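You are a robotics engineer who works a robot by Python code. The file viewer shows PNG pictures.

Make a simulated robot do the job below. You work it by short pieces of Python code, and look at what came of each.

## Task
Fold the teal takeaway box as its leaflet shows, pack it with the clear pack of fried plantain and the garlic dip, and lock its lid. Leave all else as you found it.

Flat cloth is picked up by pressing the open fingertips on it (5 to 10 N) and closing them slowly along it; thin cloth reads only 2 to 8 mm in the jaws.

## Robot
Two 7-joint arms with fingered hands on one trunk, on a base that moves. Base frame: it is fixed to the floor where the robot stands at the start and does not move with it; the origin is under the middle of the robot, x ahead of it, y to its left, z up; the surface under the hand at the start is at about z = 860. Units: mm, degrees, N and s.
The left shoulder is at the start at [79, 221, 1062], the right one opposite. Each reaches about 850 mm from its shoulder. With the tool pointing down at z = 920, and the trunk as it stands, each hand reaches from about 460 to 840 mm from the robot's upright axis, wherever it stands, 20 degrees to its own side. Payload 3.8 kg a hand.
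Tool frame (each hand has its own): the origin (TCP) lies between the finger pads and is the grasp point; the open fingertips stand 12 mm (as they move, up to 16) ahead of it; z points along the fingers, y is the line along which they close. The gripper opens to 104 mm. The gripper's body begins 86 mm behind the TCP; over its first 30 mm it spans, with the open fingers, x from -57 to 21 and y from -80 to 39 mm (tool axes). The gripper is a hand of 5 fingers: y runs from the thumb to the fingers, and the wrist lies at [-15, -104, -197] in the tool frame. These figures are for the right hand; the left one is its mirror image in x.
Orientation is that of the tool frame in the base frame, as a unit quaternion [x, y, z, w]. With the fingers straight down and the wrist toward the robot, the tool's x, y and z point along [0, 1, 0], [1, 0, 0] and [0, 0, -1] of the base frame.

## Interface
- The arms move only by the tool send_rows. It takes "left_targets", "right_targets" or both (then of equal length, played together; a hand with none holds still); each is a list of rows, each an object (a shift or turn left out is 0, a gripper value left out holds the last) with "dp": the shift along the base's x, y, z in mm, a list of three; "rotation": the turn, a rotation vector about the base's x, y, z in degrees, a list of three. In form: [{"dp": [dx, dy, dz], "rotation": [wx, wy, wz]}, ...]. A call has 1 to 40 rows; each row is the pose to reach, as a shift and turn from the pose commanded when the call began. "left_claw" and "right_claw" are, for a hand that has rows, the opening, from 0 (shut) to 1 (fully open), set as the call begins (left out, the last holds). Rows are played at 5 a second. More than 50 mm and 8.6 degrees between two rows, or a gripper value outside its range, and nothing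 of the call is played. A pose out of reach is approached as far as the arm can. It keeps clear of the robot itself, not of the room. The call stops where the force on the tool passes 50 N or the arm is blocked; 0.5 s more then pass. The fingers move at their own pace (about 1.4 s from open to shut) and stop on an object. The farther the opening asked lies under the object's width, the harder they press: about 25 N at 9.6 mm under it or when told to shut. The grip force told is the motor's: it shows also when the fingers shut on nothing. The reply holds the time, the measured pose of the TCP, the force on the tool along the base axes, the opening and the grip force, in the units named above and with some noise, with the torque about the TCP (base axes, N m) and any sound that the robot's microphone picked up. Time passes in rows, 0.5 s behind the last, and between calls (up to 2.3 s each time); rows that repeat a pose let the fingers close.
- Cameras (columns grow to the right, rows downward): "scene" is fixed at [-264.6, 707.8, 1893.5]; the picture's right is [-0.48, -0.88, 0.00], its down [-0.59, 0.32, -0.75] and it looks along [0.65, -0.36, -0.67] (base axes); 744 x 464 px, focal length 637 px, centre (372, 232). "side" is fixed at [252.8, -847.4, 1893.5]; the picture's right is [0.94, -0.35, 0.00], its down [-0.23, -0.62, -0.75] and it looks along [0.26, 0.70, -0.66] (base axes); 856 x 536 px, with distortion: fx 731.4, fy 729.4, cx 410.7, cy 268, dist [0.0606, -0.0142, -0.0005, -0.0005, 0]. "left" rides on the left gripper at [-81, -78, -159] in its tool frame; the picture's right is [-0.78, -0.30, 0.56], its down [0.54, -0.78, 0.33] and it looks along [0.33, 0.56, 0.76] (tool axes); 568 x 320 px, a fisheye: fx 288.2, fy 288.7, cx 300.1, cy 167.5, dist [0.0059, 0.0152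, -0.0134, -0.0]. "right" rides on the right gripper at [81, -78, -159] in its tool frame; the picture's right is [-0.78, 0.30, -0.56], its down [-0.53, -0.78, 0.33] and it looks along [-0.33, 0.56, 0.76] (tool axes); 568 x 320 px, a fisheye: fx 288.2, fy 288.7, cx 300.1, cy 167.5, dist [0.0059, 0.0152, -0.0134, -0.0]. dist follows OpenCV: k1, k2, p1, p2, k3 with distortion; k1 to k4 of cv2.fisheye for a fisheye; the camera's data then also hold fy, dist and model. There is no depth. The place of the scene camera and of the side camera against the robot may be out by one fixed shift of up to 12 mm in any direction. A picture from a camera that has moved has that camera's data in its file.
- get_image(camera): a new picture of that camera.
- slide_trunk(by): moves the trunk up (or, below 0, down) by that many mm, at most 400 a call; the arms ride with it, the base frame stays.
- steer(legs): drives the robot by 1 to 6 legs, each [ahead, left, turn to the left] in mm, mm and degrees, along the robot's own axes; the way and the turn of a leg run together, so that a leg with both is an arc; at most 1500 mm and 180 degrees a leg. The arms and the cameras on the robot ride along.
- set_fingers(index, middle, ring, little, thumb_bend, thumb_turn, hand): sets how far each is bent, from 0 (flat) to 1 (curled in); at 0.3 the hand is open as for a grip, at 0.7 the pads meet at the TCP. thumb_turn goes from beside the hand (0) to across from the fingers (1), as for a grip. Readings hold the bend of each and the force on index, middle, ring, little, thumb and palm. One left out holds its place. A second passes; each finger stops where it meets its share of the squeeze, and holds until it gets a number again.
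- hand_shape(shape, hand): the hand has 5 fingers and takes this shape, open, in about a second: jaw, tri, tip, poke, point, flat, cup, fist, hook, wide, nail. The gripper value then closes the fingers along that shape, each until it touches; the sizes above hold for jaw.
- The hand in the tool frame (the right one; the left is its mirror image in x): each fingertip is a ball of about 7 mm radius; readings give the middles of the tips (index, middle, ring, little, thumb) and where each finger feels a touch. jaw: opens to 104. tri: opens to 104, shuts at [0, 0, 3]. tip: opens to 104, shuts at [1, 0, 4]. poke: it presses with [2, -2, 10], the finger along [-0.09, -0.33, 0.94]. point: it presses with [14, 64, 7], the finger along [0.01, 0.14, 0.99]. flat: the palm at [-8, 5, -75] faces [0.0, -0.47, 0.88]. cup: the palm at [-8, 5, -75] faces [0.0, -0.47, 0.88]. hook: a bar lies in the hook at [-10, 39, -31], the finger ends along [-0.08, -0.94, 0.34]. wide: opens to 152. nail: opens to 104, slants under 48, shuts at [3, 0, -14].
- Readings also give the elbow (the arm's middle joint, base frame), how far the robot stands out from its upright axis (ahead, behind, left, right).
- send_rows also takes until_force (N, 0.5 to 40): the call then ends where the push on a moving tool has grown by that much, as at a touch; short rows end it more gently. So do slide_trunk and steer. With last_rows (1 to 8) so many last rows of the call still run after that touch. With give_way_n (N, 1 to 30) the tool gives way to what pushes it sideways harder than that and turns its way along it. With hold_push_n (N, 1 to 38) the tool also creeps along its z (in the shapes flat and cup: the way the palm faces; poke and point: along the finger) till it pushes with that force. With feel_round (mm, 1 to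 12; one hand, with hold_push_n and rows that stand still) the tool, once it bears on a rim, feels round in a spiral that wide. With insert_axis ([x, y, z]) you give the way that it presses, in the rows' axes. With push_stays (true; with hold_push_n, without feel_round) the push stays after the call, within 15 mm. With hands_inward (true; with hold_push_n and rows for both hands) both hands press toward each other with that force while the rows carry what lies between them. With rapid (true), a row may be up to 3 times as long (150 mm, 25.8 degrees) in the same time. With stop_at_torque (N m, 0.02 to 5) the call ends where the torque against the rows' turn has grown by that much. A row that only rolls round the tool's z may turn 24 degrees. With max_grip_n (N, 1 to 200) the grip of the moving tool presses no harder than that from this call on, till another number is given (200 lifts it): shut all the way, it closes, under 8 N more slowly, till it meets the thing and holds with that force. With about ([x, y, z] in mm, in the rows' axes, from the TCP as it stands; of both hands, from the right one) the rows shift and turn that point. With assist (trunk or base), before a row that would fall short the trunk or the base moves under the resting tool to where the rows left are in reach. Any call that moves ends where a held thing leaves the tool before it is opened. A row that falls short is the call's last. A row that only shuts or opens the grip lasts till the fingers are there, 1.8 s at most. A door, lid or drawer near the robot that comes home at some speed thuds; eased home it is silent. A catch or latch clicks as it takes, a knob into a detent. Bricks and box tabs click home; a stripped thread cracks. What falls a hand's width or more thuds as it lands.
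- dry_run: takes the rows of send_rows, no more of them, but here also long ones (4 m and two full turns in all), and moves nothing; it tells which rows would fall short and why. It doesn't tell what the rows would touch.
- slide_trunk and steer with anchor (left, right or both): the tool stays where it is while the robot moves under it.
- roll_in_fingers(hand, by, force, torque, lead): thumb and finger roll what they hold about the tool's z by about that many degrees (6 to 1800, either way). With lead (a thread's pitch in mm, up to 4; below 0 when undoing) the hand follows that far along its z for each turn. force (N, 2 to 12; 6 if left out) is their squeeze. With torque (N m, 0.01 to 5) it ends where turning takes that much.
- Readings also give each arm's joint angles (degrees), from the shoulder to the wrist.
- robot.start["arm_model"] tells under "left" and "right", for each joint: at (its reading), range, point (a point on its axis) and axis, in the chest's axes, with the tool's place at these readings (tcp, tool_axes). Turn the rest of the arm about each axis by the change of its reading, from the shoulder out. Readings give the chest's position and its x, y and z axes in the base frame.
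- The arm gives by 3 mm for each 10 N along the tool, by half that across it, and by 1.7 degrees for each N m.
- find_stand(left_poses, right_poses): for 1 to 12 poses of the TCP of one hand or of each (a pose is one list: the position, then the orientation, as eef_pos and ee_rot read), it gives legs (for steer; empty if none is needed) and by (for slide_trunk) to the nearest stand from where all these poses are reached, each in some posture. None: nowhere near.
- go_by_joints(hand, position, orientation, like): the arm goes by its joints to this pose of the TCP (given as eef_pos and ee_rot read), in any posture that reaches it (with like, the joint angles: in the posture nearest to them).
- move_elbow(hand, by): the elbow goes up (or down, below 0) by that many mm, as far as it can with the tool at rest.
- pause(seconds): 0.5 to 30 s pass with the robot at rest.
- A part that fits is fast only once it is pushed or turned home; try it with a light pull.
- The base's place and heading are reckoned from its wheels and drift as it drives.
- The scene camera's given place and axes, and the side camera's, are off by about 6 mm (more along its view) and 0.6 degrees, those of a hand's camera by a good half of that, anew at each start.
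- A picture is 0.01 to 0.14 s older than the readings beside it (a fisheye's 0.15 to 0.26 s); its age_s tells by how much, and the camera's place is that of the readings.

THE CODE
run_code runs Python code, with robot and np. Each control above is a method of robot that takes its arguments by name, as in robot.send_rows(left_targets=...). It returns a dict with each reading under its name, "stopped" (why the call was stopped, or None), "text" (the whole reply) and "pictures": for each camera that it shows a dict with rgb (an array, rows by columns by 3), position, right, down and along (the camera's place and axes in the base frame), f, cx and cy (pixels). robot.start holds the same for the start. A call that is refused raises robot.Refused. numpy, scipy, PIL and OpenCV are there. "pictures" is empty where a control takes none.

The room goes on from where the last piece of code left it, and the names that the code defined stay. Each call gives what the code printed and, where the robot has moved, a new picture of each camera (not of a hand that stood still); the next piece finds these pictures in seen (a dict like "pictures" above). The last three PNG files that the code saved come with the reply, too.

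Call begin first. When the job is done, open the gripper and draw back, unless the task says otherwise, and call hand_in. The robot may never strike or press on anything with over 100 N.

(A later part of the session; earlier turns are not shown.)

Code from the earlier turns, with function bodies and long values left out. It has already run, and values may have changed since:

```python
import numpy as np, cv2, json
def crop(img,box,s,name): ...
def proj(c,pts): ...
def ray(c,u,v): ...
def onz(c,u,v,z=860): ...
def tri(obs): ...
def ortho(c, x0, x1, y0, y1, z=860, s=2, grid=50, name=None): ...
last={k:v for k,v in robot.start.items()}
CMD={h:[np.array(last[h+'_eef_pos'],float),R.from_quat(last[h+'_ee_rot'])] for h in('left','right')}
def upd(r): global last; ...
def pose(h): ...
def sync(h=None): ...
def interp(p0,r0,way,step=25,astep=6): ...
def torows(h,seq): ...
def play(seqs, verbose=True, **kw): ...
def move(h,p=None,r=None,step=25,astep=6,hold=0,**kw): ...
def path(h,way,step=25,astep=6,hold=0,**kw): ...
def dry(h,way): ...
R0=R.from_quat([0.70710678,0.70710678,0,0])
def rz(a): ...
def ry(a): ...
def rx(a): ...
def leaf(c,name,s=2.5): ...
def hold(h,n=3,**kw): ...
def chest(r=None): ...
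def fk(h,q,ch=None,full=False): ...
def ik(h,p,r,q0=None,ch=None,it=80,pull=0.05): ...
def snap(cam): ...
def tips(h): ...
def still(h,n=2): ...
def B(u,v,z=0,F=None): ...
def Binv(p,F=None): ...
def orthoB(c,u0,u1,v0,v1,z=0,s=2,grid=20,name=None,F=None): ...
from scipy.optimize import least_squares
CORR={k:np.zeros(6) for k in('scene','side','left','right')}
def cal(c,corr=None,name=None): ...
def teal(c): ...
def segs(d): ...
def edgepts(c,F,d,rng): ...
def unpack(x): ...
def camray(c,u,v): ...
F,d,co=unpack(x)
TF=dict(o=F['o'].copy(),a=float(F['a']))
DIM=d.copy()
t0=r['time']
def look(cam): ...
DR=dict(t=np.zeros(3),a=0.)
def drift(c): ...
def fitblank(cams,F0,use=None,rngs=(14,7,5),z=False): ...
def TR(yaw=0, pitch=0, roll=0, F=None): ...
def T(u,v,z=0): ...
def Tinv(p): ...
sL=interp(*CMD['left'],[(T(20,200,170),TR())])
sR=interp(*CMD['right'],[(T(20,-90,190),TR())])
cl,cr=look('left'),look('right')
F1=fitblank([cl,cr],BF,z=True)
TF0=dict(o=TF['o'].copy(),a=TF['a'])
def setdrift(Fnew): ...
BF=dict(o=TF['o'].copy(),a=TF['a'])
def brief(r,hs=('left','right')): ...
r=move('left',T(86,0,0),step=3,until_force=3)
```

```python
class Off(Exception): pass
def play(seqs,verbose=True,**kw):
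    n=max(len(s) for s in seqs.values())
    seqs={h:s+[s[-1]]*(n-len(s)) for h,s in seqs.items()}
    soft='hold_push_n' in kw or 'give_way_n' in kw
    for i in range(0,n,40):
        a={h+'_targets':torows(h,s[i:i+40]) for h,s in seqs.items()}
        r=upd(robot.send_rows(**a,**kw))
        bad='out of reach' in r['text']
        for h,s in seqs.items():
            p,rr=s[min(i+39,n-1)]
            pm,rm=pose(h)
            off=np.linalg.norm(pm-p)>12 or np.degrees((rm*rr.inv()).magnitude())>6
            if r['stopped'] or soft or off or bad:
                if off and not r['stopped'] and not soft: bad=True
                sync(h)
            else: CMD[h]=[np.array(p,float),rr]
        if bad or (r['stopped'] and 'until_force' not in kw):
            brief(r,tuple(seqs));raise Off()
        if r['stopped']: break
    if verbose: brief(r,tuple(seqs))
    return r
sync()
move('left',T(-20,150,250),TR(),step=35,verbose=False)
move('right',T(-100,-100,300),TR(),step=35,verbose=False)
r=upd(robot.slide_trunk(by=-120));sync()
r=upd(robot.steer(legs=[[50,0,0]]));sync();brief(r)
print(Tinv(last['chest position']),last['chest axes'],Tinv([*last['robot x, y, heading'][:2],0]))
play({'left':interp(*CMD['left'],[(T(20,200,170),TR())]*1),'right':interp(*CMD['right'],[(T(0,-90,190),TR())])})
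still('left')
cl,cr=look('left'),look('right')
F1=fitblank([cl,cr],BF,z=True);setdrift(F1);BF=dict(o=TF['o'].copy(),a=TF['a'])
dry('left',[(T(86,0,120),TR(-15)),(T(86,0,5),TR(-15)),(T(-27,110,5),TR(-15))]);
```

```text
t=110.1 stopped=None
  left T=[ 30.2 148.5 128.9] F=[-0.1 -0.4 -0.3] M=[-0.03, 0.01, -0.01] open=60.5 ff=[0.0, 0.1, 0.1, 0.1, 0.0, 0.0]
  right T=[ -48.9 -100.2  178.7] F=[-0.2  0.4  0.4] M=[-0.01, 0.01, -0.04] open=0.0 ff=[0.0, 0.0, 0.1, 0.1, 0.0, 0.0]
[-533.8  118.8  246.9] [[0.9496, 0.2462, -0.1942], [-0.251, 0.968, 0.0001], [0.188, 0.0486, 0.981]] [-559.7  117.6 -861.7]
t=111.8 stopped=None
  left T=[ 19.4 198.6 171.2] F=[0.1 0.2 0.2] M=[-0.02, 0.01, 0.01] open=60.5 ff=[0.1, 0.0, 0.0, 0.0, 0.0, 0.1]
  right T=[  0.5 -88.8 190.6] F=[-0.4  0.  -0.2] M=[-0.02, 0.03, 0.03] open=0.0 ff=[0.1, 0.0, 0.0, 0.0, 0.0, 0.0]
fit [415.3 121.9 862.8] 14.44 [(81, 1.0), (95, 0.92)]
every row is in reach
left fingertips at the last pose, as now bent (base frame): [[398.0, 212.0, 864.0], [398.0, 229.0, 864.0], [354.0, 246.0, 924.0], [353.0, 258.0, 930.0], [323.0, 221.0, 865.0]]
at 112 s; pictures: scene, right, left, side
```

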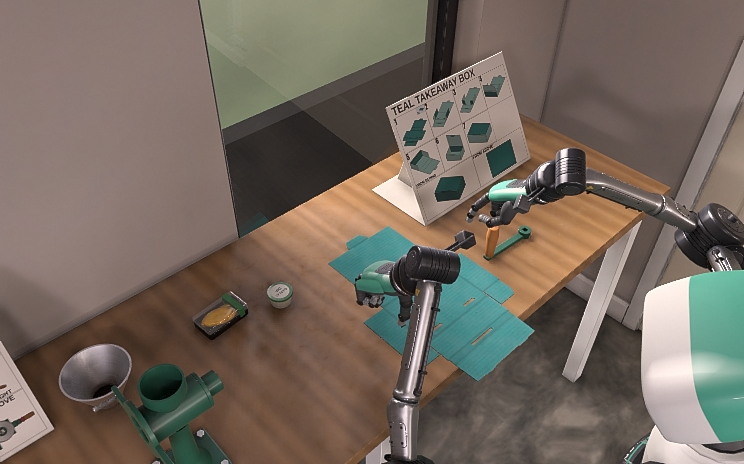

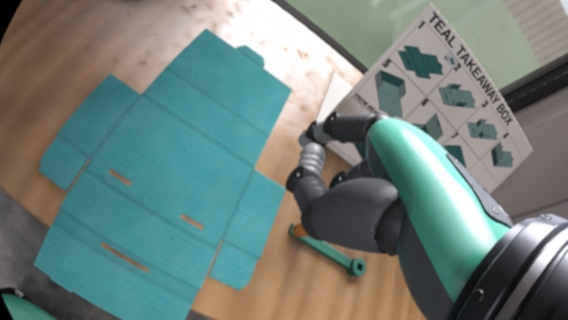

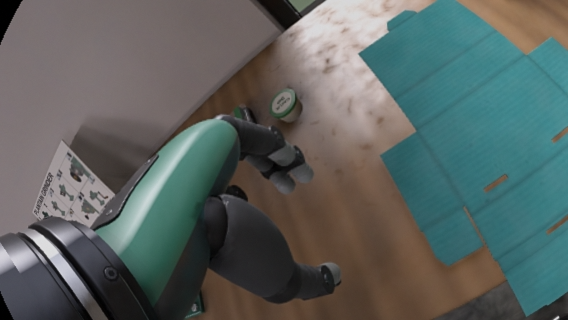

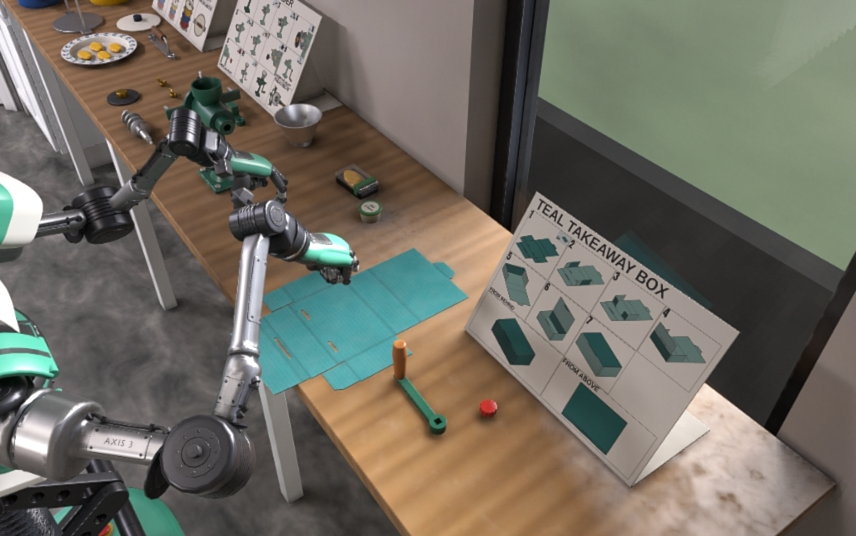

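```python
move('right',T(-120,-170,200),TR(),step=35,verbose=False)
move('left',T(86,0,120),TR(-15),step=35,verbose=False)
move('left',T(86,0,25),TR(-15),hold=2)
r=move('left',T(86,0,0),step=2,until_force=3)
print(Tinv(tips('left')))
print(r['text'])
```

```text
t=117.4 stopped=None
  left T=[85.9 -0.3 25.3] F=[-0.6 -0.6 -0.3] M=[-0.02, 0.02, -0.01] open=60.5 ff=[0.1, 0.0, 0.0, 0.1, 0.0, 0.0]
  >left_mean force: [0.07, 0.14, -0.56]
  >right_mean force: [0.11, -0.19, -0.2]
t=119.9 stopped=stopped in row 10 (left hand): the force on the tool changed by as much as was asked; the commanded pose now lies on the row's line, as far along as the tool got
  left T=[85.1 -1.3 12.1] F=[0.4 0.6 1.3] M=[0.0, -0.08, 0.04] open=60.7 ff=[0.0, 1.3, 0.1, 0.0, 0.1, 0.0]
  >left_touch: [-, [13.3, 37.0, 12.7], -, -, -]
  >stopped in row 10 (left hand): the force on the tool changed by as much as was asked; the commanded pose now lies on the row's line, as far along as the tool got
[[118.6 -18.8   8.5]
 [123.2  -2.2   8.3]
 [ 85.4  24.9  67.6]
 [ 86.7  36.4  74.1]
 [ 47.6   8.1   9.3]]
time: 119.9
left_eef_pos: [498.1, 141.9, 873.8]
left_ee_rot: [0.71, 0.704, -0.002, 0.001]
left_contact_force: [0.2, 0.7, 1.3]
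left_torque: [0.0, -0.08, 0.04]
left_opening: 60.7
left_grip_force: 0.1
left_shape: tri
left_bend: [0.47, 0.47, 0.95, 0.96, 0.47, 1.0]
left_finger forces: [0.0, 1.3, 0.1, 0.0, 0.1, 0.0]
left_fingertips: [[-8.3, 36.8, 3.6], [8.9, 37.0, 3.7], [25.1, -6.6, -55.6], [36.5, -8.3, -62.1], [-0.6, -38.7, 2.9]]
left_touch: [-, [13.3, 37.0, 12.7], -, -, -]
left_joint angles: [90.2, -2.0, -77.8, 57.7, 47.9, -67.8, 47.1]
left_elbow: [132.7, 365.8, 1051.5]
right_eef_pos: [339.7, -74.0, 1063.0]
right_ee_rot: [0.612, 0.791, -0.002, 0.001]
right_contact_force: [-0.1, 0.1, 0.7]
right_torque: [0.0, 0.0, -0.02]
right_opening: 0.0
right_grip_force: 0.0
right_shape: point
right_bend: [0.29, 1.0, 1.0, 1.0, 0.98, 0.87]
right_finger forces: [0.0, 0.0, 0.1, 0.0, 0.0, 0.1]
right_fingertips: [[13.5, 63.2, 0.0], [-10.0, -6.7, -58.1], [-25.6, -9.8, -62.8], [-36.9, -10.1, -65.7], [17.5, 30.9, -27.0]]
right_joint angles: [92.7, 83.5, -50.2, 128.4, -97.1, 88.8, -136.7]
right_elbow: [84.9, -366.8, 1114.5]
left joints allow a turn about the tool's z of: [60.0, -40.0]
trunk travel left (down, up): [-185.0, 272.0]
robot x, y, heading: [-157.1, 97.1, 14.5]
stands out: [718.0, 377.0, 353.0, 579.0]
chest position: [-133.7, 105.8, 1109.0]
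chest axes: [[0.9499, 0.2463, -0.1926], [-0.2509, 0.968, 0.0001], [0.1864, 0.0483, 0.9813]]
stopped in row 10 (left hand): the force on the tool changed by as much as was asked; the commanded pose now lies on the row's line, as far along as the tool got
at 120 s; pictures: scene, right, left, side
```

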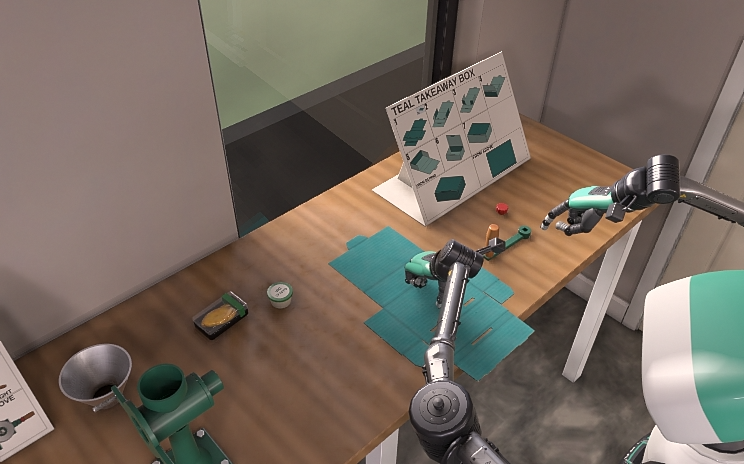

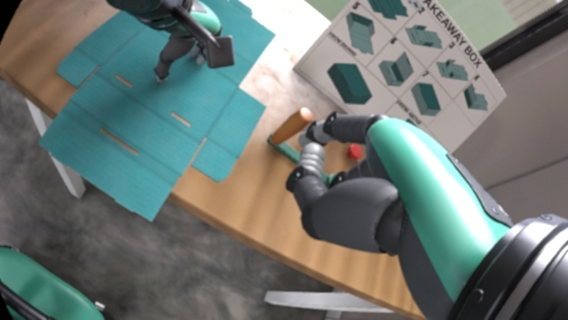

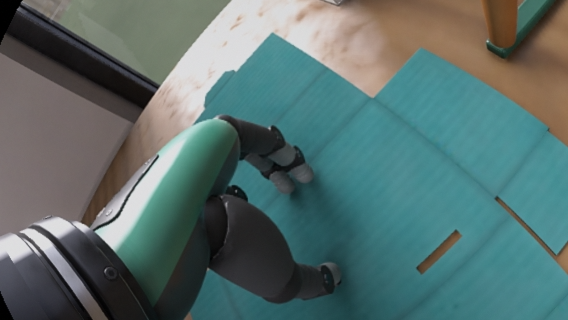

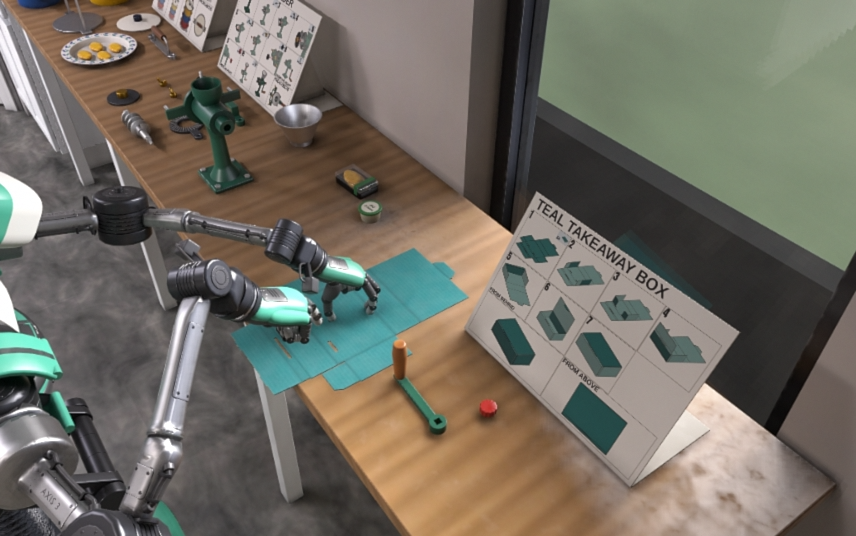

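```python
move('left',CMD['left'][0]+[0,0,0.5],TR(-15,1.5),verbose=False)
r=hold('left',6,hold_push_n=7)
p=Tinv(CMD['left'][0])
r=move('left',T(p[0]-20,p[1]+35,p[2]),step=5,hold_push_n=7)
F2=dict(o=T(-20,35,0),a=TF['a'])
BF=fitblank([look('scene'),look('side'),look('right')],F2);print(Tinv(BF['o']),BF['a']-TF['a'])
```

```text
t=122.0 stopped=None
  left T=[85.4  0.5 13.5] F=[ 1.1 -0.2  8.2] M=[-0.06, 0.29, 0.05] open=60.6 ff=[0.0, 0.0, 0.0, 0.0, 7.6, 0.0]
  >left_mean force: [0.96, -0.44, 5.83]
  >left_touch: [-, -, -, -, [-4.2, -42.6, 11.0]]
  >right_mean force: [0.31, -0.04, 0.09]
t=124.3 stopped=None
  left T=[65.4 33.  13.2] F=[ 1.1 -1.8  8.1] M=[-0.07, 0.33, 0.13] open=61.2 ff=[0.0, 0.0, 0.1, 0.1, 8.1, 0.0]
  >left_touch: [-, -, -, -, [-5.7, -42.0, 11.8]]
fit [387.4 145.8 861.7] 15.32 [(1, 0.0), (2, 0.0)]
[-21.   30.1   0. ] 0.8875173945645471
at 124 s; pictures: scene, left, side
```

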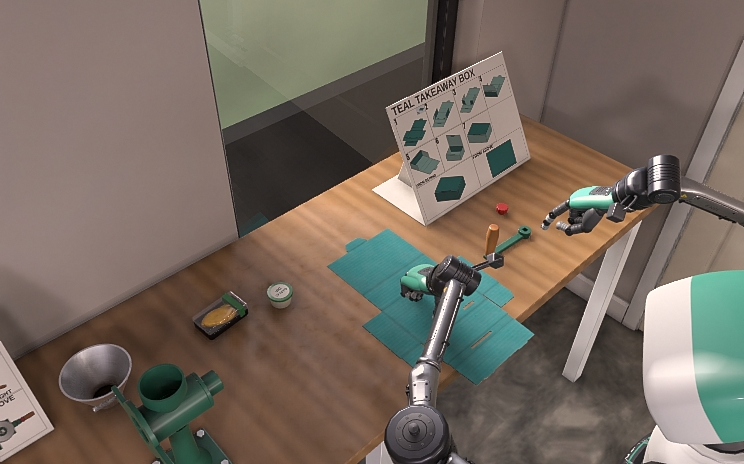

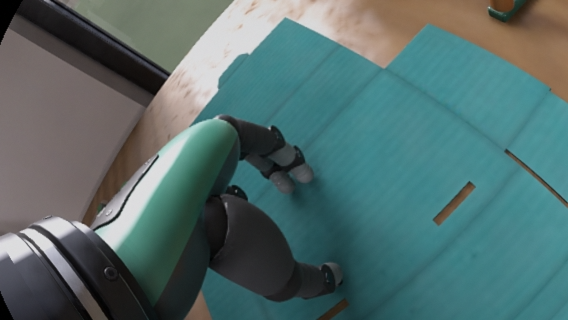

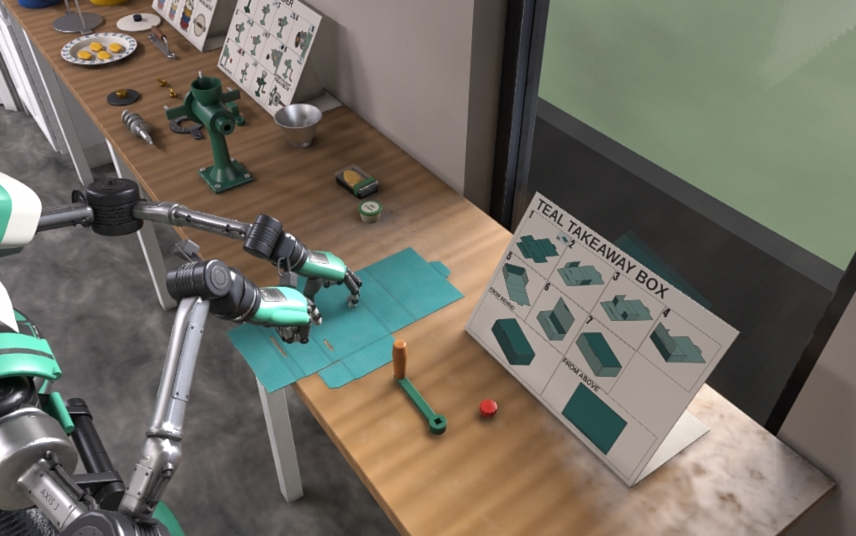

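```python
p=Tinv(CMD['left'][0])
move('left',T(p[0],p[1],40),step=10,verbose=False)
move('left',T(0,150,160),TR(-15),step=35,verbose=False)
upd(robot.hand_shape(shape='point',hand='left'));still('left',4)
print(last['left_fingertips'])
def findblank(cams,F0,use=None,du=(-20,0,20),da=(0,)):
    best=None
    for a in du:
        for b in du:
            for c_ in da:
                F=dict(o=B(a,b,0,F0),a=F0['a']+c_)
                n=sum(len([q for q in edgepts(c,F,DIM,14) if use is None or q[0] in use]) for c in cams)
                if best is None or n>best[0]:best=(n,F)
    F=fitblank(cams,best[1],use)
    print('  in T:',Tinv(F['o']),round(F['a']-TF['a'],2));return F
cs=[look('scene'),look('side')]
BF=findblank(cs,dict(o=T(-5,10,0),a=TF['a']))
```

```text
[[-14.3, 62.6, -0.2], [10.2, -6.7, -57.1], [24.8, -10.3, -63.2], [37.6, -10.4, -67.5], [-17.9, 30.1, -27.3]]
fit [408.1 128.8 861.7] 14.31 [(89, 0.17), (94, 0.19)]
  in T: [-5.2  8.5  0. ] -0.13
at 130 s; pictures: scene, left, side
```

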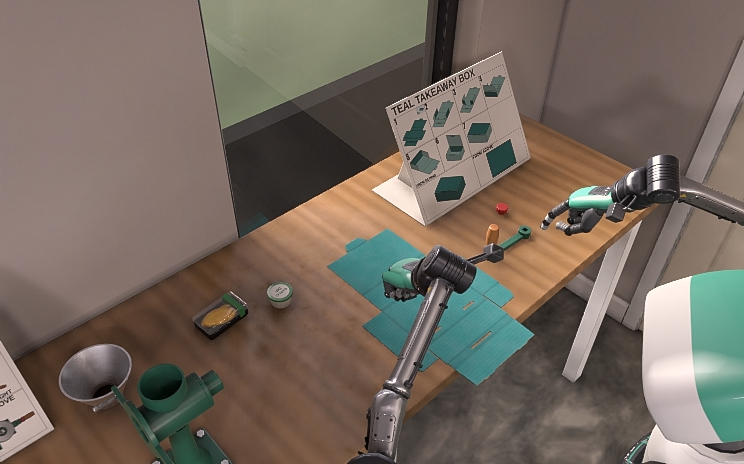

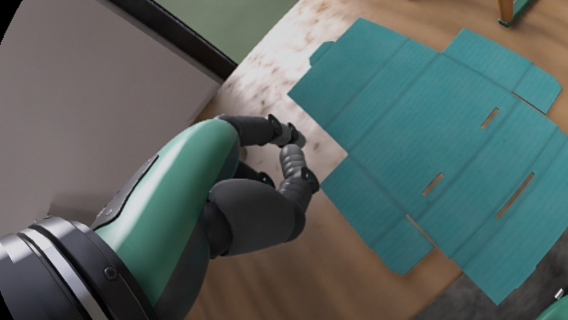

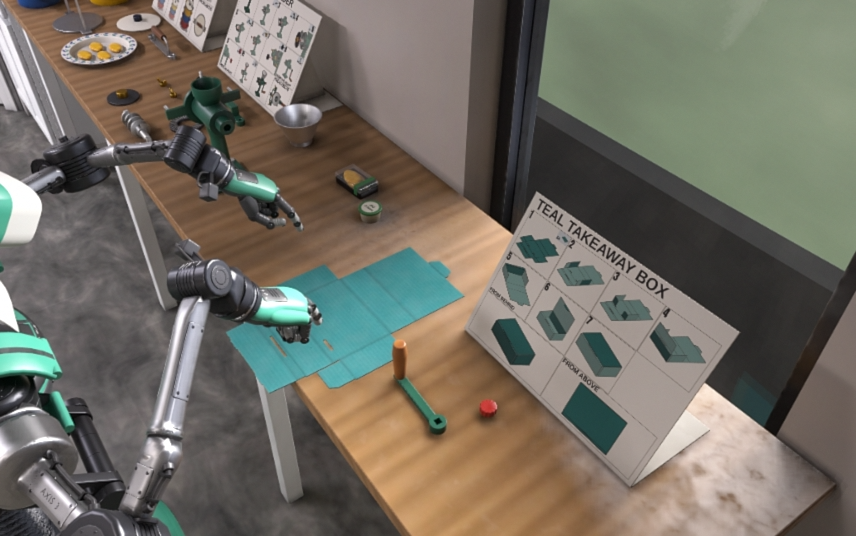

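```python
def ftip(h,i=0): return np.array(last[h+'_fingertips'][i],float)
def at(h,tip,r,i=0,ft=None):
    return (np.array(tip,float)-r.apply(ftip(h,i) if ft is None else ft),r)
def tipT(h,i=0): return Tinv(tips(h)[i])
def tipB(h,i=0): return Binv(tips(h)[i])
def shift(h,du=0,dv=0,dz=0,F=None,**kw):
    F=F or TF
    return move(h,CMD[h][0]+rz(F['a']).apply([du,dv,dz]),**kw)
Rl=TR(-20,8)
path('left',[at('left',B(90,0,70),Rl),at('left',B(90,0,16),Rl)],hold=1,verbose=False)
r=shift('left',dz=-14,step=2,until_force=2);print(tipB('left'))
r=hold('left',4,hold_push_n=5,verbose=False)
r=shift('left',-20,35,step=5,hold_push_n=5);print(tipT('left'),last['left_fingertips'][0])
BF=findblank([look('scene'),look('side')],dict(o=T(-20,35,0),a=TF['a']))
```

```text
t=133.3 stopped=stopped in row 5 (left hand): the force on the tool changed by as much as was asked; the commanded pose now lies on the row's line, as far along as the tool got
  left T=[32.  44.5 -4.4] F=[0.5 0.6 1.4] M=[-0.04, -0.06, 0.0] open=0.0 ff=[0.9, 0.1, 0.0, 0.1, 0.1, 0.0]
  >left_touch: [[-14.0, 62.8, 4.4], -, -, -, -]
  >stopped in row 5 (left hand): the force on the tool changed by as much as was asked; the commanded pose now lies on the row's line, as far along as the tool got
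[91.7  1.2  6.6]
t=136.8 stopped=None
  left T=[14.3 76.8 -5.2] F=[ 0.6 -1.4  7.9] M=[-0.14, -0.5, -0.07] open=0.0 ff=[8.3, 0.1, 0.0, 0.0, 0.0, 0.0]
  >left_touch: [[-14.4, 63.4, 3.2], -, -, -, -]
[69.  41.6  5. ] [-13.9, 64.4, 0.4]
fit [389.4 147.9 861.7] 15.93 [(97, 0.22), (90, 0.25)]
  in T: [-18.7  31.6   0. ] 1.49
at 137 s; pictures: scene, left, side
```

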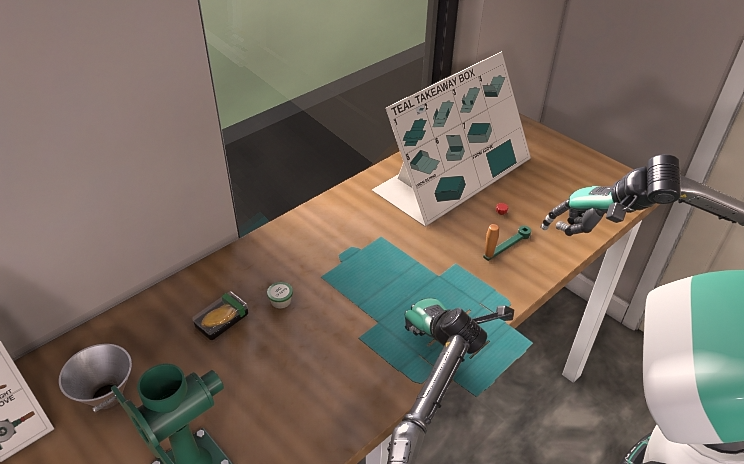

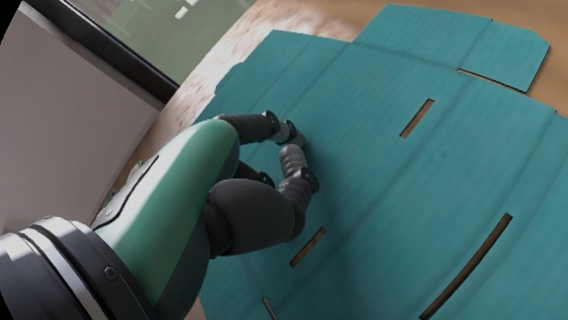

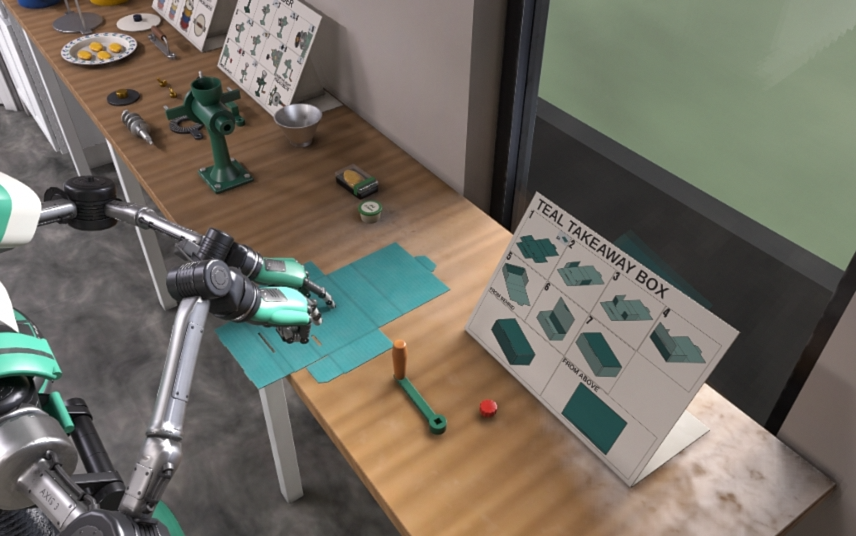

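```python
def dragto(h,u,v,push=3,step=4):
    global BF
    o=Tinv(BF['o']);du,dv=u-o[0],v-o[1]
    r=shift(h,du,dv,step=step,hold_push_n=push)
    BF=findblank([look('scene'),look('side')],dict(o=T(o[0]+du*.9,o[1]+dv*.9,0),a=BF['a']))
    print('tip in blank',tipB(h))
r=hold('left',4,hold_push_n=3);print(tipB('left'))
dragto('left',-55,85)
```

```text
t=137.9 stopped=None
  left T=[11.8 78.2 -4.7] F=[ 1.5 -2.3  5.6] M=[-0.12, -0.3, -0.02] open=96.1 ff=[6.0, 0.0, 0.0, 0.0, 0.0, 0.0]
  >left_mean force: [2.36, -1.6, 6.68]
  >left_touch: [[-12.9, 61.0, 5.3], -, -, -, -]
  >right_mean force: [-0.48, -0.14, -0.04]
[82.4 11.8  5.7]
t=141.8 stopped=None
  left T=[-23.1 130.4  -4.2] F=[ 0.9 -1.8  4.9] M=[-0.13, -0.34, -0.09] open=96.1 ff=[5.7, 0.1, 0.0, 0.1, 0.1, 0.0]
  >left_touch: [[-14.1, 62.4, 5.3], -, -, -, -]
fit [350.7 179.5 861.7] 15.63 [(100, 0.18), (88, 0.16)]
  in T: [-48.2  71.9   0. ] 1.19
tip in blank [78.6 22.1  5.1]
at 142 s; pictures: scene, left, side
```

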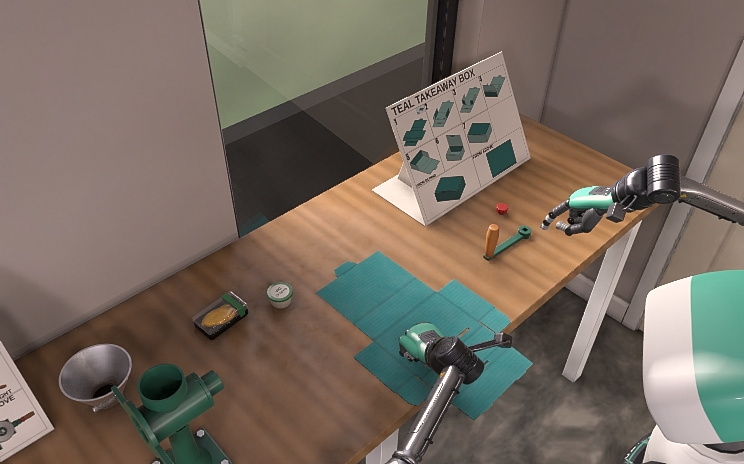

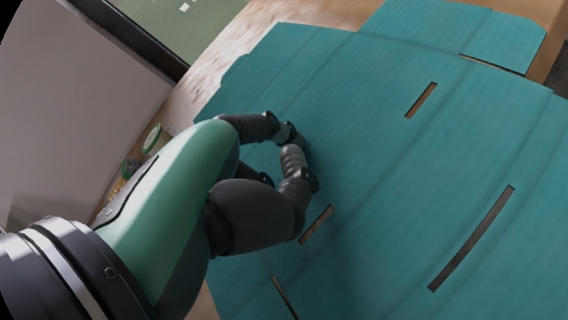

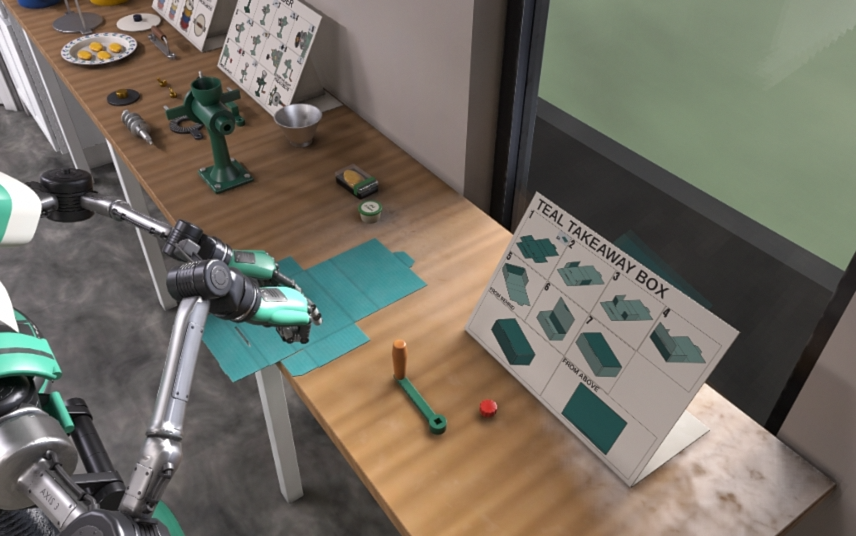

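```python
shift('left',dz=20,step=10,verbose=False)
Rl=TR(-20,15)
path('left',[at('left',B(112,-10,25),Rl),at('left',B(112,-10,14),Rl)],hold=1,verbose=False)
r=shift('left',dz=-14,step=2,until_force=2);print(tipB('left'),ftip('left'))
r=hold('left',4,hold_push_n=3);print(tipB('left'),ftip('left'))
dragto('left',-100,108)
```

```text
t=145.2 stopped=stopped in row 5 (left hand): the force on the tool changed by as much as was asked; the commanded pose now lies on the row's line, as far along as the tool got
  left T=[ 11.   99.5 -10.4] F=[-0.7  1.   1.5] M=[-0.07, -0.09, 0.04] open=0.2 ff=[1.7, 0.0, 0.1, 0.1, 0.0, 0.1]
  >left_touch: [[-13.2, 62.1, 5.2], -, -, -, -]
  >stopped in row 5 (left hand): the force on the tool changed by as much as was asked; the commanded pose now lies on the row's line, as far along as the tool got
[111.9  -8.    5.6] [-13.5  63.   -0.4]
t=146.2 stopped=None
  left T=[ 11.   99.5 -10.9] F=[-0.   0.3  2.2] M=[-0.07, -0.1, 0.06] open=0.2 ff=[2.1, 0.1, 0.0, 0.0, 0.1, 0.0]
  >left_mean force: [-0.37, 0.81, 1.93]
  >left_touch: [[-14.9, 62.3, 5.3], -, -, -, -]
  >right_mean force: [-0.25, 0.02, 0.09]
[111.9  -8.    5.1] [-13.5  63.   -0.4]
t=149.8 stopped=None
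  left T=[-36.6 133.  -12.4] F=[ 2.3 -2.   8. ] M=[-0.13, -0.42, 0.0] open=96.0 ff=[7.6, 0.1, 0.0, 0.0, 0.0, 0.0]
  >left_touch: [[-14.6, 61.9, 4.2], -, -, -, -]
fit [304.1 191.9 861.7] 18.45 [(98, 0.24), (82, 0.2)]
  in T: [-90.3  95.6   0. ] 4.01
tip in blank [106.1  -3.2   4.8]
at 150 s; pictures: scene, left, side
```

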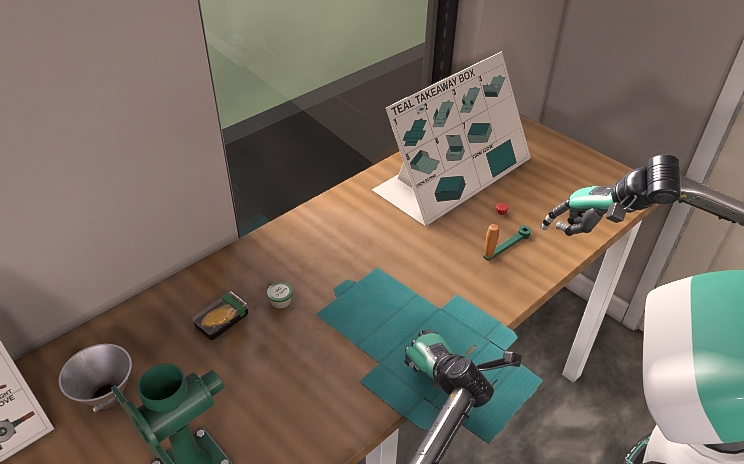

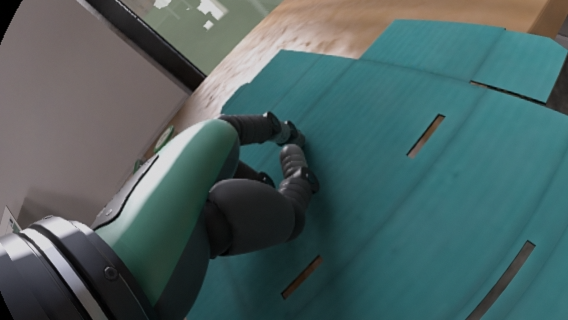

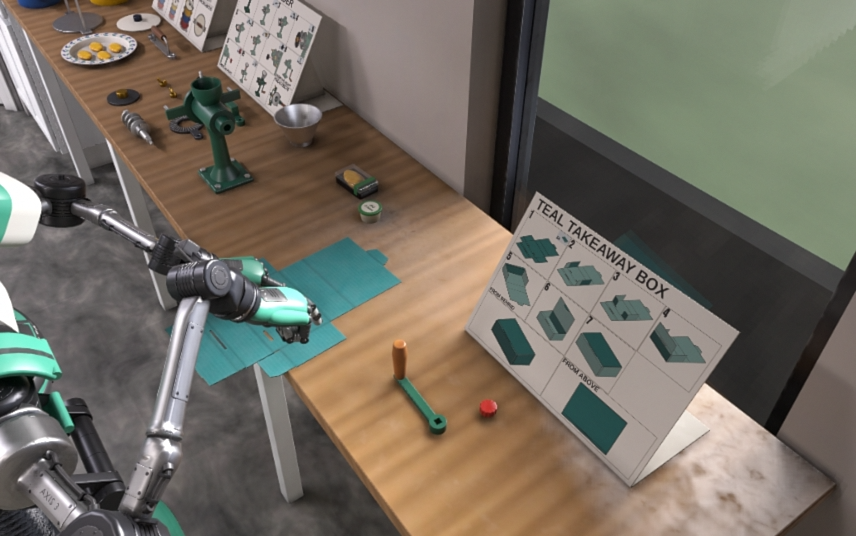

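```python
shift('left',dz=20,step=10,verbose=False)
Rl=TR(-35,8)
path('left',[at('left',B(105,-35,25),Rl),at('left',B(105,-35,13),Rl)],hold=1,verbose=False)
r=shift('left',dz=-14,step=2,until_force=2,verbose=False)
dragto('left',-127,Tinv(BF['o'])[1])
def RB(yaw=0,pitch=0,roll=0): return TR(yaw,pitch,roll,BF)
print('edge in blank frame at right wall',Binv(T(-81,Tinv(B(20,-140))[1])))
Rr=RB(20,88)
way=[(T(-200,-170,150),RB(10,30)),at('right',B(-60,-190,60),Rr),at('right',B(-40,-190,-25),Rr),at('right',B(18,-140,-25),Rr),at('right',B(18,-115,45),Rr)]
dry('right',way)
q=None
for p,r_ in way:
    q,e1,e2,pts=ik('right',p,r_,q);print(q,round(e1,1),round(e2,1),Tinv(pts[3]),Tinv(pts[5]))
```

```text
t=155.9 stopped=None
  left T=[-59.9 112.   -3.2] F=[ 1.6 -1.   4. ] M=[-0.16, -0.26, 0.06] open=96.0 ff=[4.6, 0.0, 0.0, 0.1, 0.1, 0.1]
  >left_touch: [[-14.6, 61.5, 3.2], -, -, -, -]
fit [275.5 192.4 861.7] 15.99 [(101, 0.22), (74, 0.18)]
  in T: [-117.9  103.2    0. ] 1.56
tip in blank [ 99.6 -42.    5.3]
edge in blank frame at right wall [  33.1 -140.4    0. ]
right hand would fall short: row 1, 2, 3, 4, 5 (row 1: joint 4 at its end (1 is at the shoulder); short by 57.0 mm and 19.0 degrees; another posture of the arm reaches the last pose; with assist the robot looks for a place from which the rows are in reach)
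right fingertips at the last pose, as now bent (base frame): [[324.0, 86.0, 907.0], [289.0, 31.0, 839.0], [294.0, 16.0, 837.0], [298.0, 5.0, 836.0], [299.0, 73.0, 876.0]]
[ 105.1  145.   -83.5  142.   -89.8   28.8 -170. ] 168.4 19.3 [-719.7 -292.8  227.8] [-397.1 -337.8  276.3]
[  30.5   77.3  -85.7  116.2 -112.5  -88.4 -170. ] 25.3 37.8 [-464.4 -379.3  153.5] [-351.7 -196.4  -96.1]
[ -17.9   30.2  -11.4   94.2 -162.   -65.6 -170. ] 5.1 4.0 [-595.7 -242.8    2.6] [-331.  -188.9 -185.8]
[  -6.3   24.5  -17.5   89.4 -162.   -59.6 -170. ] 8.4 8.0 [-551.2 -214.1  -25.2] [-274.3 -137.5 -186.2]
[ -11.4   23.1  -13.9  106.1 -162.   -47.1 -170. ] 9.5 11.1 [-574.9 -209.3  -21.4] [-274.8 -112.6 -116.4]
at 156 s; pictures: scene, left, side
```

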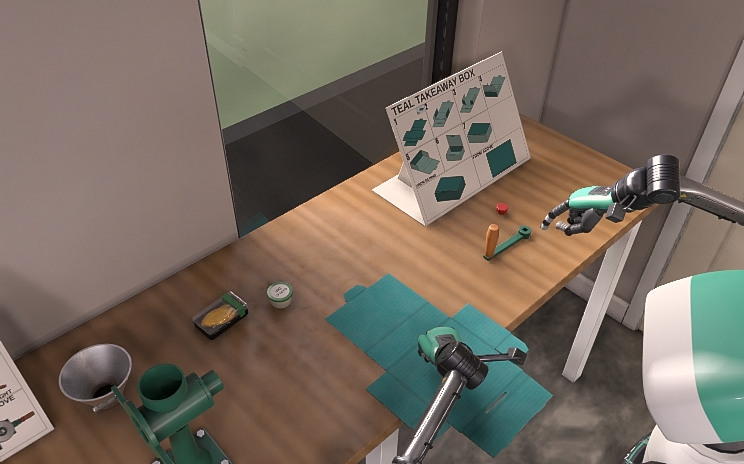

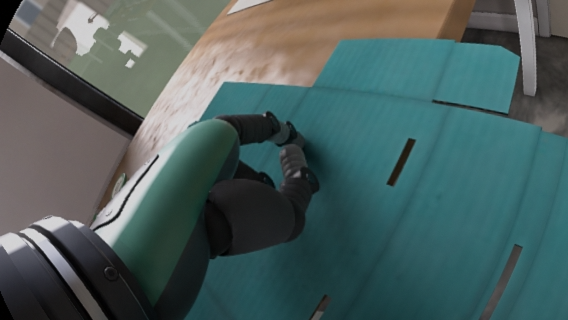

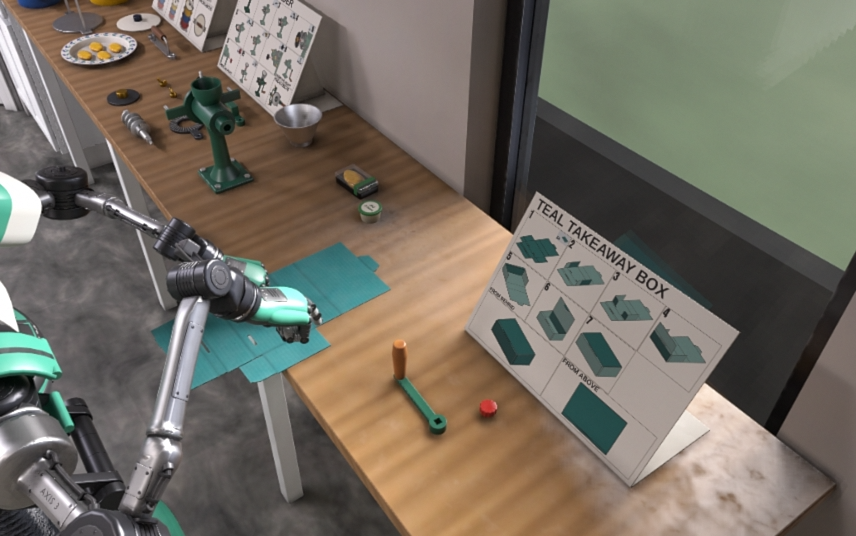

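```python
def chk(h,way,q=None,n=1):
    for p,r_ in way:
        q,e1,e2,pts=ik(h,p,r_,q);print(q,round(e1,1),round(e2,1),'elbow',Tinv(pts[3]),'wrist',Tinv(pts[5]))
    return q
print(last['left_joint angles'],last['right_joint angles'])
way=[(T(-100,-200,180),RB(10,20)),(T(-120,-200,100),RB(15,50)),at('right',B(-10,-230,30),Rr),at('right',B(-10,-210,-25),Rr),at('right',B(18,-140,-25),Rr),at('right',B(18,-115,45),Rr)]
chk('right',way,[40,40,-20,100,80,-90,20])
```

```text
[77.7, 39.4, -76.5, 117.1, 42.9, -62.9, 45.4] [92.6, 83.6, -50.3, 128.5, -97.2, 88.7, -136.7]
[  3.3  64.6  37.5 134.9  70.3 -73.9  19.1] 0.0 0.0 elbow [-488.8 -372.5  129.2] wrist [-259.2 -247.9  329.7]
[-17.8  18.6  40.4 141.3  78.  -42.8 -32.8] 0.0 0.0 elbow [-608.4 -212.2   -7.8] wrist [-324.9 -276.6  146.8]
[  -5.6  -14.8   34.   101.4  130.4  -71.  -118.6] 0.0 0.0 elbow [-556.7  -42.2  -41.2] wrist [-299.9 -228.1 -130.7]
[  -2.9  -15.9   34.7   89.8  130.2  -77.6 -126.4] 0.0 0.0 elbow [-543.1  -37.4  -42.7] wrist [-300.5 -208.1 -185.7]
[  -3.7  -18.9   24.7   89.6  130.3  -71.8 -134.8] 0.0 0.0 elbow [-543.5  -18.4  -37.6] wrist [-274.4 -137.3 -185.7]
[ -11.2  -18.7   14.7  106.3  130.5  -59.3 -131.9] 0.0 0.0 elbow [-577.3  -14.5  -28.7] wrist [-275.1 -112.3 -115.7]
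at 156 s; pictures: none, as the robot has not moved
```

```python
way=[at('right',B(-10,-260,80),RB(20,75)),at('right',B(-10,-230,30),Rr),at('right',B(-10,-210,-25),Rr),at('right',B(18,-140,-25),Rr),at('right',B(18,-115,45),Rr)]
chk('right',way,[-10,30,-15,100,18,60,10])
print()
way=[(T(-100,-200,180),RB(10,10)),(T(-100,-200,150),RB(15,25)),(T(-120,-200,100),RB(15,40)),(T(-120,-200,60),RB(15,55)),at('right',B(-10,-260,80),RB(20,75))]
chk('right',way,[70,50,-70,120,45,-65,45])
```

```text
[-36.7  40.5  16.3 120.2  20.8  38.7  20.4] 0.0 0.0 elbow [-639.1 -297.    73.5] wrist [-327.9 -269.5  -30.8]
[-18.9  33.7  -2.8 101.4  17.6  57.8  13.4] 0.0 0.0 elbow [-593.7 -261.9   14.3] wrist [-300.  -228.2 -130.6]
[-12.5  31.1 -11.1  89.8  16.7  64.8  10.3] 0.0 0.0 elbow [-572.  -247.    -3.3] wrist [-300.5 -208.2 -185.6]
[ -5.6  26.8 -20.   89.6  18.   60.    2.1] 0.0 0.0 elbow [-546.8 -223.6  -21.8] wrist [-274.4 -137.4 -185.6]
[ -9.1  30.2 -19.8 106.3  24.4  48.9  -5.5] 0.0 0.0 elbow [-560.3 -239.4  -10.9] wrist [-275.1 -112.5 -115.6]

[ 76.4  98.9 -44.7 128.7  88.1 -60.3  24.6] 0.0 0.0 elbow [-511.1 -392.7  269.6] wrist [-231.3 -242.2  356.2]
[ 75.8 113.5 -60.  136.3  84.2 -26.8  19.7] 0.0 0.0 elbow [-575.2 -379.1  293.2] wrist [-266.3 -265.1  284.7]
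[  99.2  121.5 -101.4  142.    31.8   -6.6   49.4] 3.1 0.3 elbow [-625.4 -365.3  238.5] wrist [-313.5 -275.1  183.8]
[ 129.5  133.3 -140.5  136.1   28.     7.7   28. ] 0.0 0.0 elbow [-650.7 -326.6  131.3] wrist [-328.  -277.5   87.7]
[  61.7   93.  -108.1  120.2   75.    72.9  -15.2] 0.0 0.0 elbow [-493.6 -394.   225.1] wrist [-327.9 -269.5  -30.8]
at 156 s; pictures: none, as the robot has not moved
```

```python
def jpath(h,q1,n=11,q0=None):
    q0=np.array(q0 if q0 is not None else last[h+'_joint angles'])
    sg=1 if h=='right' else -1
    for t in np.linspace(0,1,n):
        q=q0+(np.array(q1)-q0)*t;p,Rt,pts,_=fk(h,q,full=True)
        print('%.1f'%t,'tcp',Tinv(p),'tip',Tinv(p+Rt@ftip(h)),'cam',Tinv(p+Rt@[81*sg,-78,-159]),'wrist',Tinv(pts[5]),'elbow',Tinv(pts[3]))
pt,rt=at('right',B(-10,-260,120),RB(20,75))
q1=chk('right',[(pt,rt)],[-10,45,-15,120,25,35,10])
jpath('right',q1)
```

```text
[-39.8  40.1  22.7 126.7  21.2  33.6  23.4] 0.0 0.0 elbow [-647.7 -298.    82.5] wrist [-327.9 -269.5    9.2]
0.0 tcp [-122.2 -170.5  199.5] tip [ -59.  -157.1  199.4] cam [-200.1  -88.9  358.2] wrist [-226.7 -184.6  396.8] elbow [-440.2 -388.5  250.8]
0.1 tcp [-142.2  -88.6  166.8] tip [-79.3 -77.3 157.4] cam [-178.2  -68.8  357.1] wrist [-206.  -171.5  364.5] elbow [-420.5 -383.9  232.9]
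0.2 tcp [-171.   -19.4  158. ] tip [-112.1   -9.2  133.3] cam [-149.4  -65.9  345.9] wrist [-190.4 -162.8  328.6] elbow [-407.7 -378.2  206.9]
0.3 tcp [-194.5   29.8  170.6] tip [-147.3   42.9  128.5] cam [-117.8  -76.3  314.7] wrist [-180.2 -159.   289.6] elbow [-404.4 -371.4  175.3]
0.4 tcp [-202.3   55.   194.5] tip [-175.4   76.2  139.6] cam [-94.2 -93.1 260.2] wrist [-175.9 -160.6  248.2] elbow [-412.2 -363.6  141.5]
0.5 tcp [-191.2   55.5  215.6] tip [-190.1   88.8  160.2] cam [ -90.7 -109.   188.2] wrist [-178.3 -167.5  204.7] elbow [-431.6 -354.9  109. ]
0.6 tcp [-166.3   34.2  221.4] tip [-188.5   79.8  181.3] cam [-113.9 -119.2  113.5] wrist [-188.5 -179.8  160. ] elbow [-462.2 -345.3   81.7]
0.7 tcp [-137.8   -4.3  205.3] tip [-172.5   49.   193.8] cam [-160.7 -123.9   53.3] wrist [-207.7 -196.8  115.4] elbow [-502.1 -334.8   63. ]
0.8 tcp [-117.2  -54.8  167.9] tip [-148.6   -2.7  189.7] cam [-219.5 -127.8   19.2] wrist [-237.3 -218.1   73.2] elbow [-548.8 -323.4   55.7]
0.9 tcp [-113.5 -112.9  115.9] tip [-127.3  -72.8  164.7] cam [-276.3 -138.7   12.3] wrist [-277.6 -242.6   36.6] elbow [-598.7 -311.2   61.9]
1.0 tcp [-131.1 -175.6   59. ] tip [-120.8 -157.   120. ] cam [-322.4 -164.1   24.8] wrist [-327.9 -269.5    9.2] elbow [-647.7 -298.    82.5]
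at 156 s; pictures: none, as the robot has not moved
```

```python
pa,ra=T(-160,-380,230),TR(-30,10)
dry('right',[(pa,ra)])
qa=chk('right',[(pa,ra)])
pt,rt=T(-170,-400,150),TR(-15,70)
q1=chk('right',[(pt,rt)],[-10,55,-15,120,25,35,10])
jpath('right',q1,q0=qa)
```

```text
every row is in reach
right fingertips at the last pose, as now bent (base frame): [[418.0, -290.0, 1103.0], [336.0, -292.0, 1148.0], [329.0, -306.0, 1153.0], [324.0, -317.0, 1155.0], [385.0, -277.0, 1124.0]]
[  73.8  119.8  -40.4  122.9  -96.4   68.1 -135.4] 0.0 0.0 elbow [-601.3 -364.1  319. ] wrist [-286.2 -324.4  406.1]
[-42.1  24.2  55.9 132.8  43.3   6.1  11.7] 0.0 0.0 elbow [-692.9 -243.2   73.2] wrist [-387.5 -357.3  119.4]
0.0 tcp [-160. -380.  230.] tip [ -99.3 -399.4  241. ] cam [-209.9 -257.6  373. ] wrist [-286.2 -324.4  406.1] elbow [-601.3 -364.1  319. ]
0.1 tcp [-112.7 -245.3  208.1] tip [ -50.4 -262.   212. ] cam [-173.6 -201.3  387.8] wrist [-243.  -282.3  386.1] elbow [-549.1 -380.3  314.4]
0.2 tcp [-105.1 -123.7  209.3] tip [ -42.9 -137.   198.4] cam [-145.3 -174.2  393.1] wrist [-214.7 -248.   359.6] elbow [-503.9 -389.9  291.3]
0.3 tcp [-115.2  -39.2  239.2] tip [-58.1 -43.1 209.3] cam [-118.4 -174.8  379. ] wrist [-199.  -225.3  330.8] elbow [-471.7 -392.9  253.5]
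0.4 tcp [-120.5   -5.4  285.5] tip [-76.1   8.3 240.6] cam [ -96.3 -191.3  338.3] wrist [-193.  -216.5  301. ] elbow [-456.7 -389.5  206.4]
0.5 tcp [-110.4  -22.4  325.7] tip [-84.   13.7 279. ] cam [ -89.4 -209.3  275.3] wrist [-195.3 -221.7  269.6] elbow [-461.  -379.7  156.4]
0.6 tcp [-89.4 -79.4 339.3] tip [-79.6 -23.7 308. ] cam [-105.8 -220.3  205.8] wrist [-206.5 -239.3  235.5] elbow [-484.5 -363.8  110.4]
0.7 tcp [ -72.4 -160.1  318. ] tip [-70.6 -95.5 315.3] cam [-144.7 -224.6  149.1] wrist [-229.4 -266.2  199.1] elbow [-524.8 -341.8   74.7]
0.8 tcp [ -75.4 -247.9  268. ] tip [ -70.5 -190.   296.3] cam [-198.2 -230.3  117.8] wrist [-266.7 -298.2  163.5] elbow [-577.1 -314.1   54.7]
0.9 tcp [-107.9 -330.4  205.6] tip [ -92.9 -293.6  256.5] cam [-257.6 -246.2  113.6] wrist [-320.1 -330.2  134.4] elbow [-635.6 -281.1   53.8]
1.0 tcp [-170. -400.  150.] tip [-145.6 -392.6  209.4] cam [-319.1 -276.2  131.1] wrist [-387.5 -357.3  119.4] elbow [-692.9 -243.2   73.2]
at 156 s; pictures: scene, side
```

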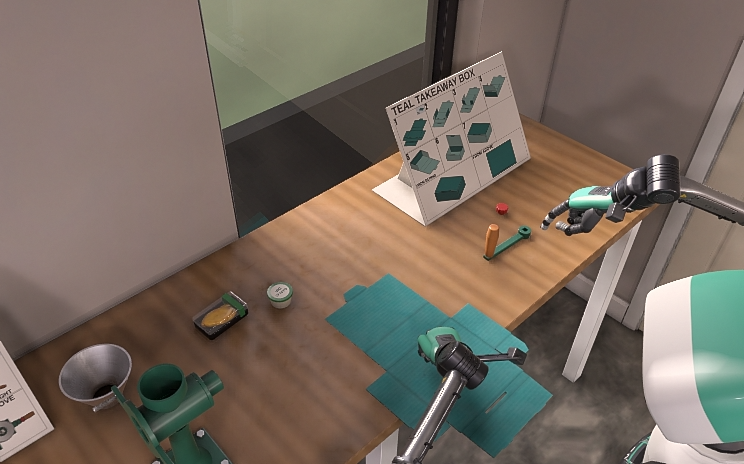

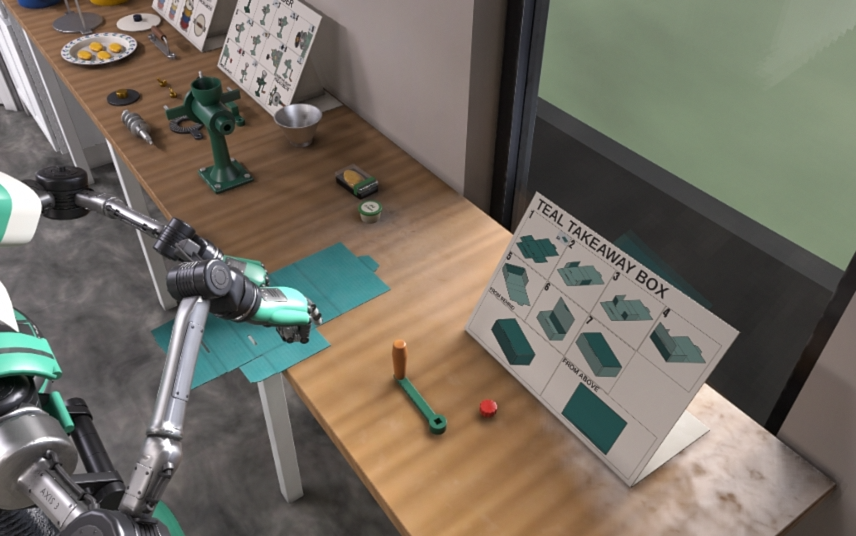

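```python
move('right',pa,ra,step=35)
def goj(h,p,r_,like):
    r=upd(robot.go_by_joints(hand=h,position=[float(x) for x in p],orientation=[float(x) for x in r_.as_quat()],like=[float(x) for x in like]))
    sync(h);brief(r,(h,));print(r[h+'_joint angles'],Tinv(r[h+'_elbow']));return r
try: goj('right',pt,rt,[-20,50,15,130,25,20,10])
except robot.Refused as e: print('refused',e)
```

```text
t=158.4 stopped=None
  right T=[-161.6 -380.   232.1] F=[ 1.1 -0.7 -0.2] M=[0.0, 0.01, 0.02] open=0.0 ff=[0.0, 0.0, 0.0, 0.0, 0.0, 0.1]
  >left_touch: [[-13.5, 61.9, 4.8], -, -, -, -]
refused it found no way there; nothing moved
at 158 s; pictures: scene, right, left, side
```

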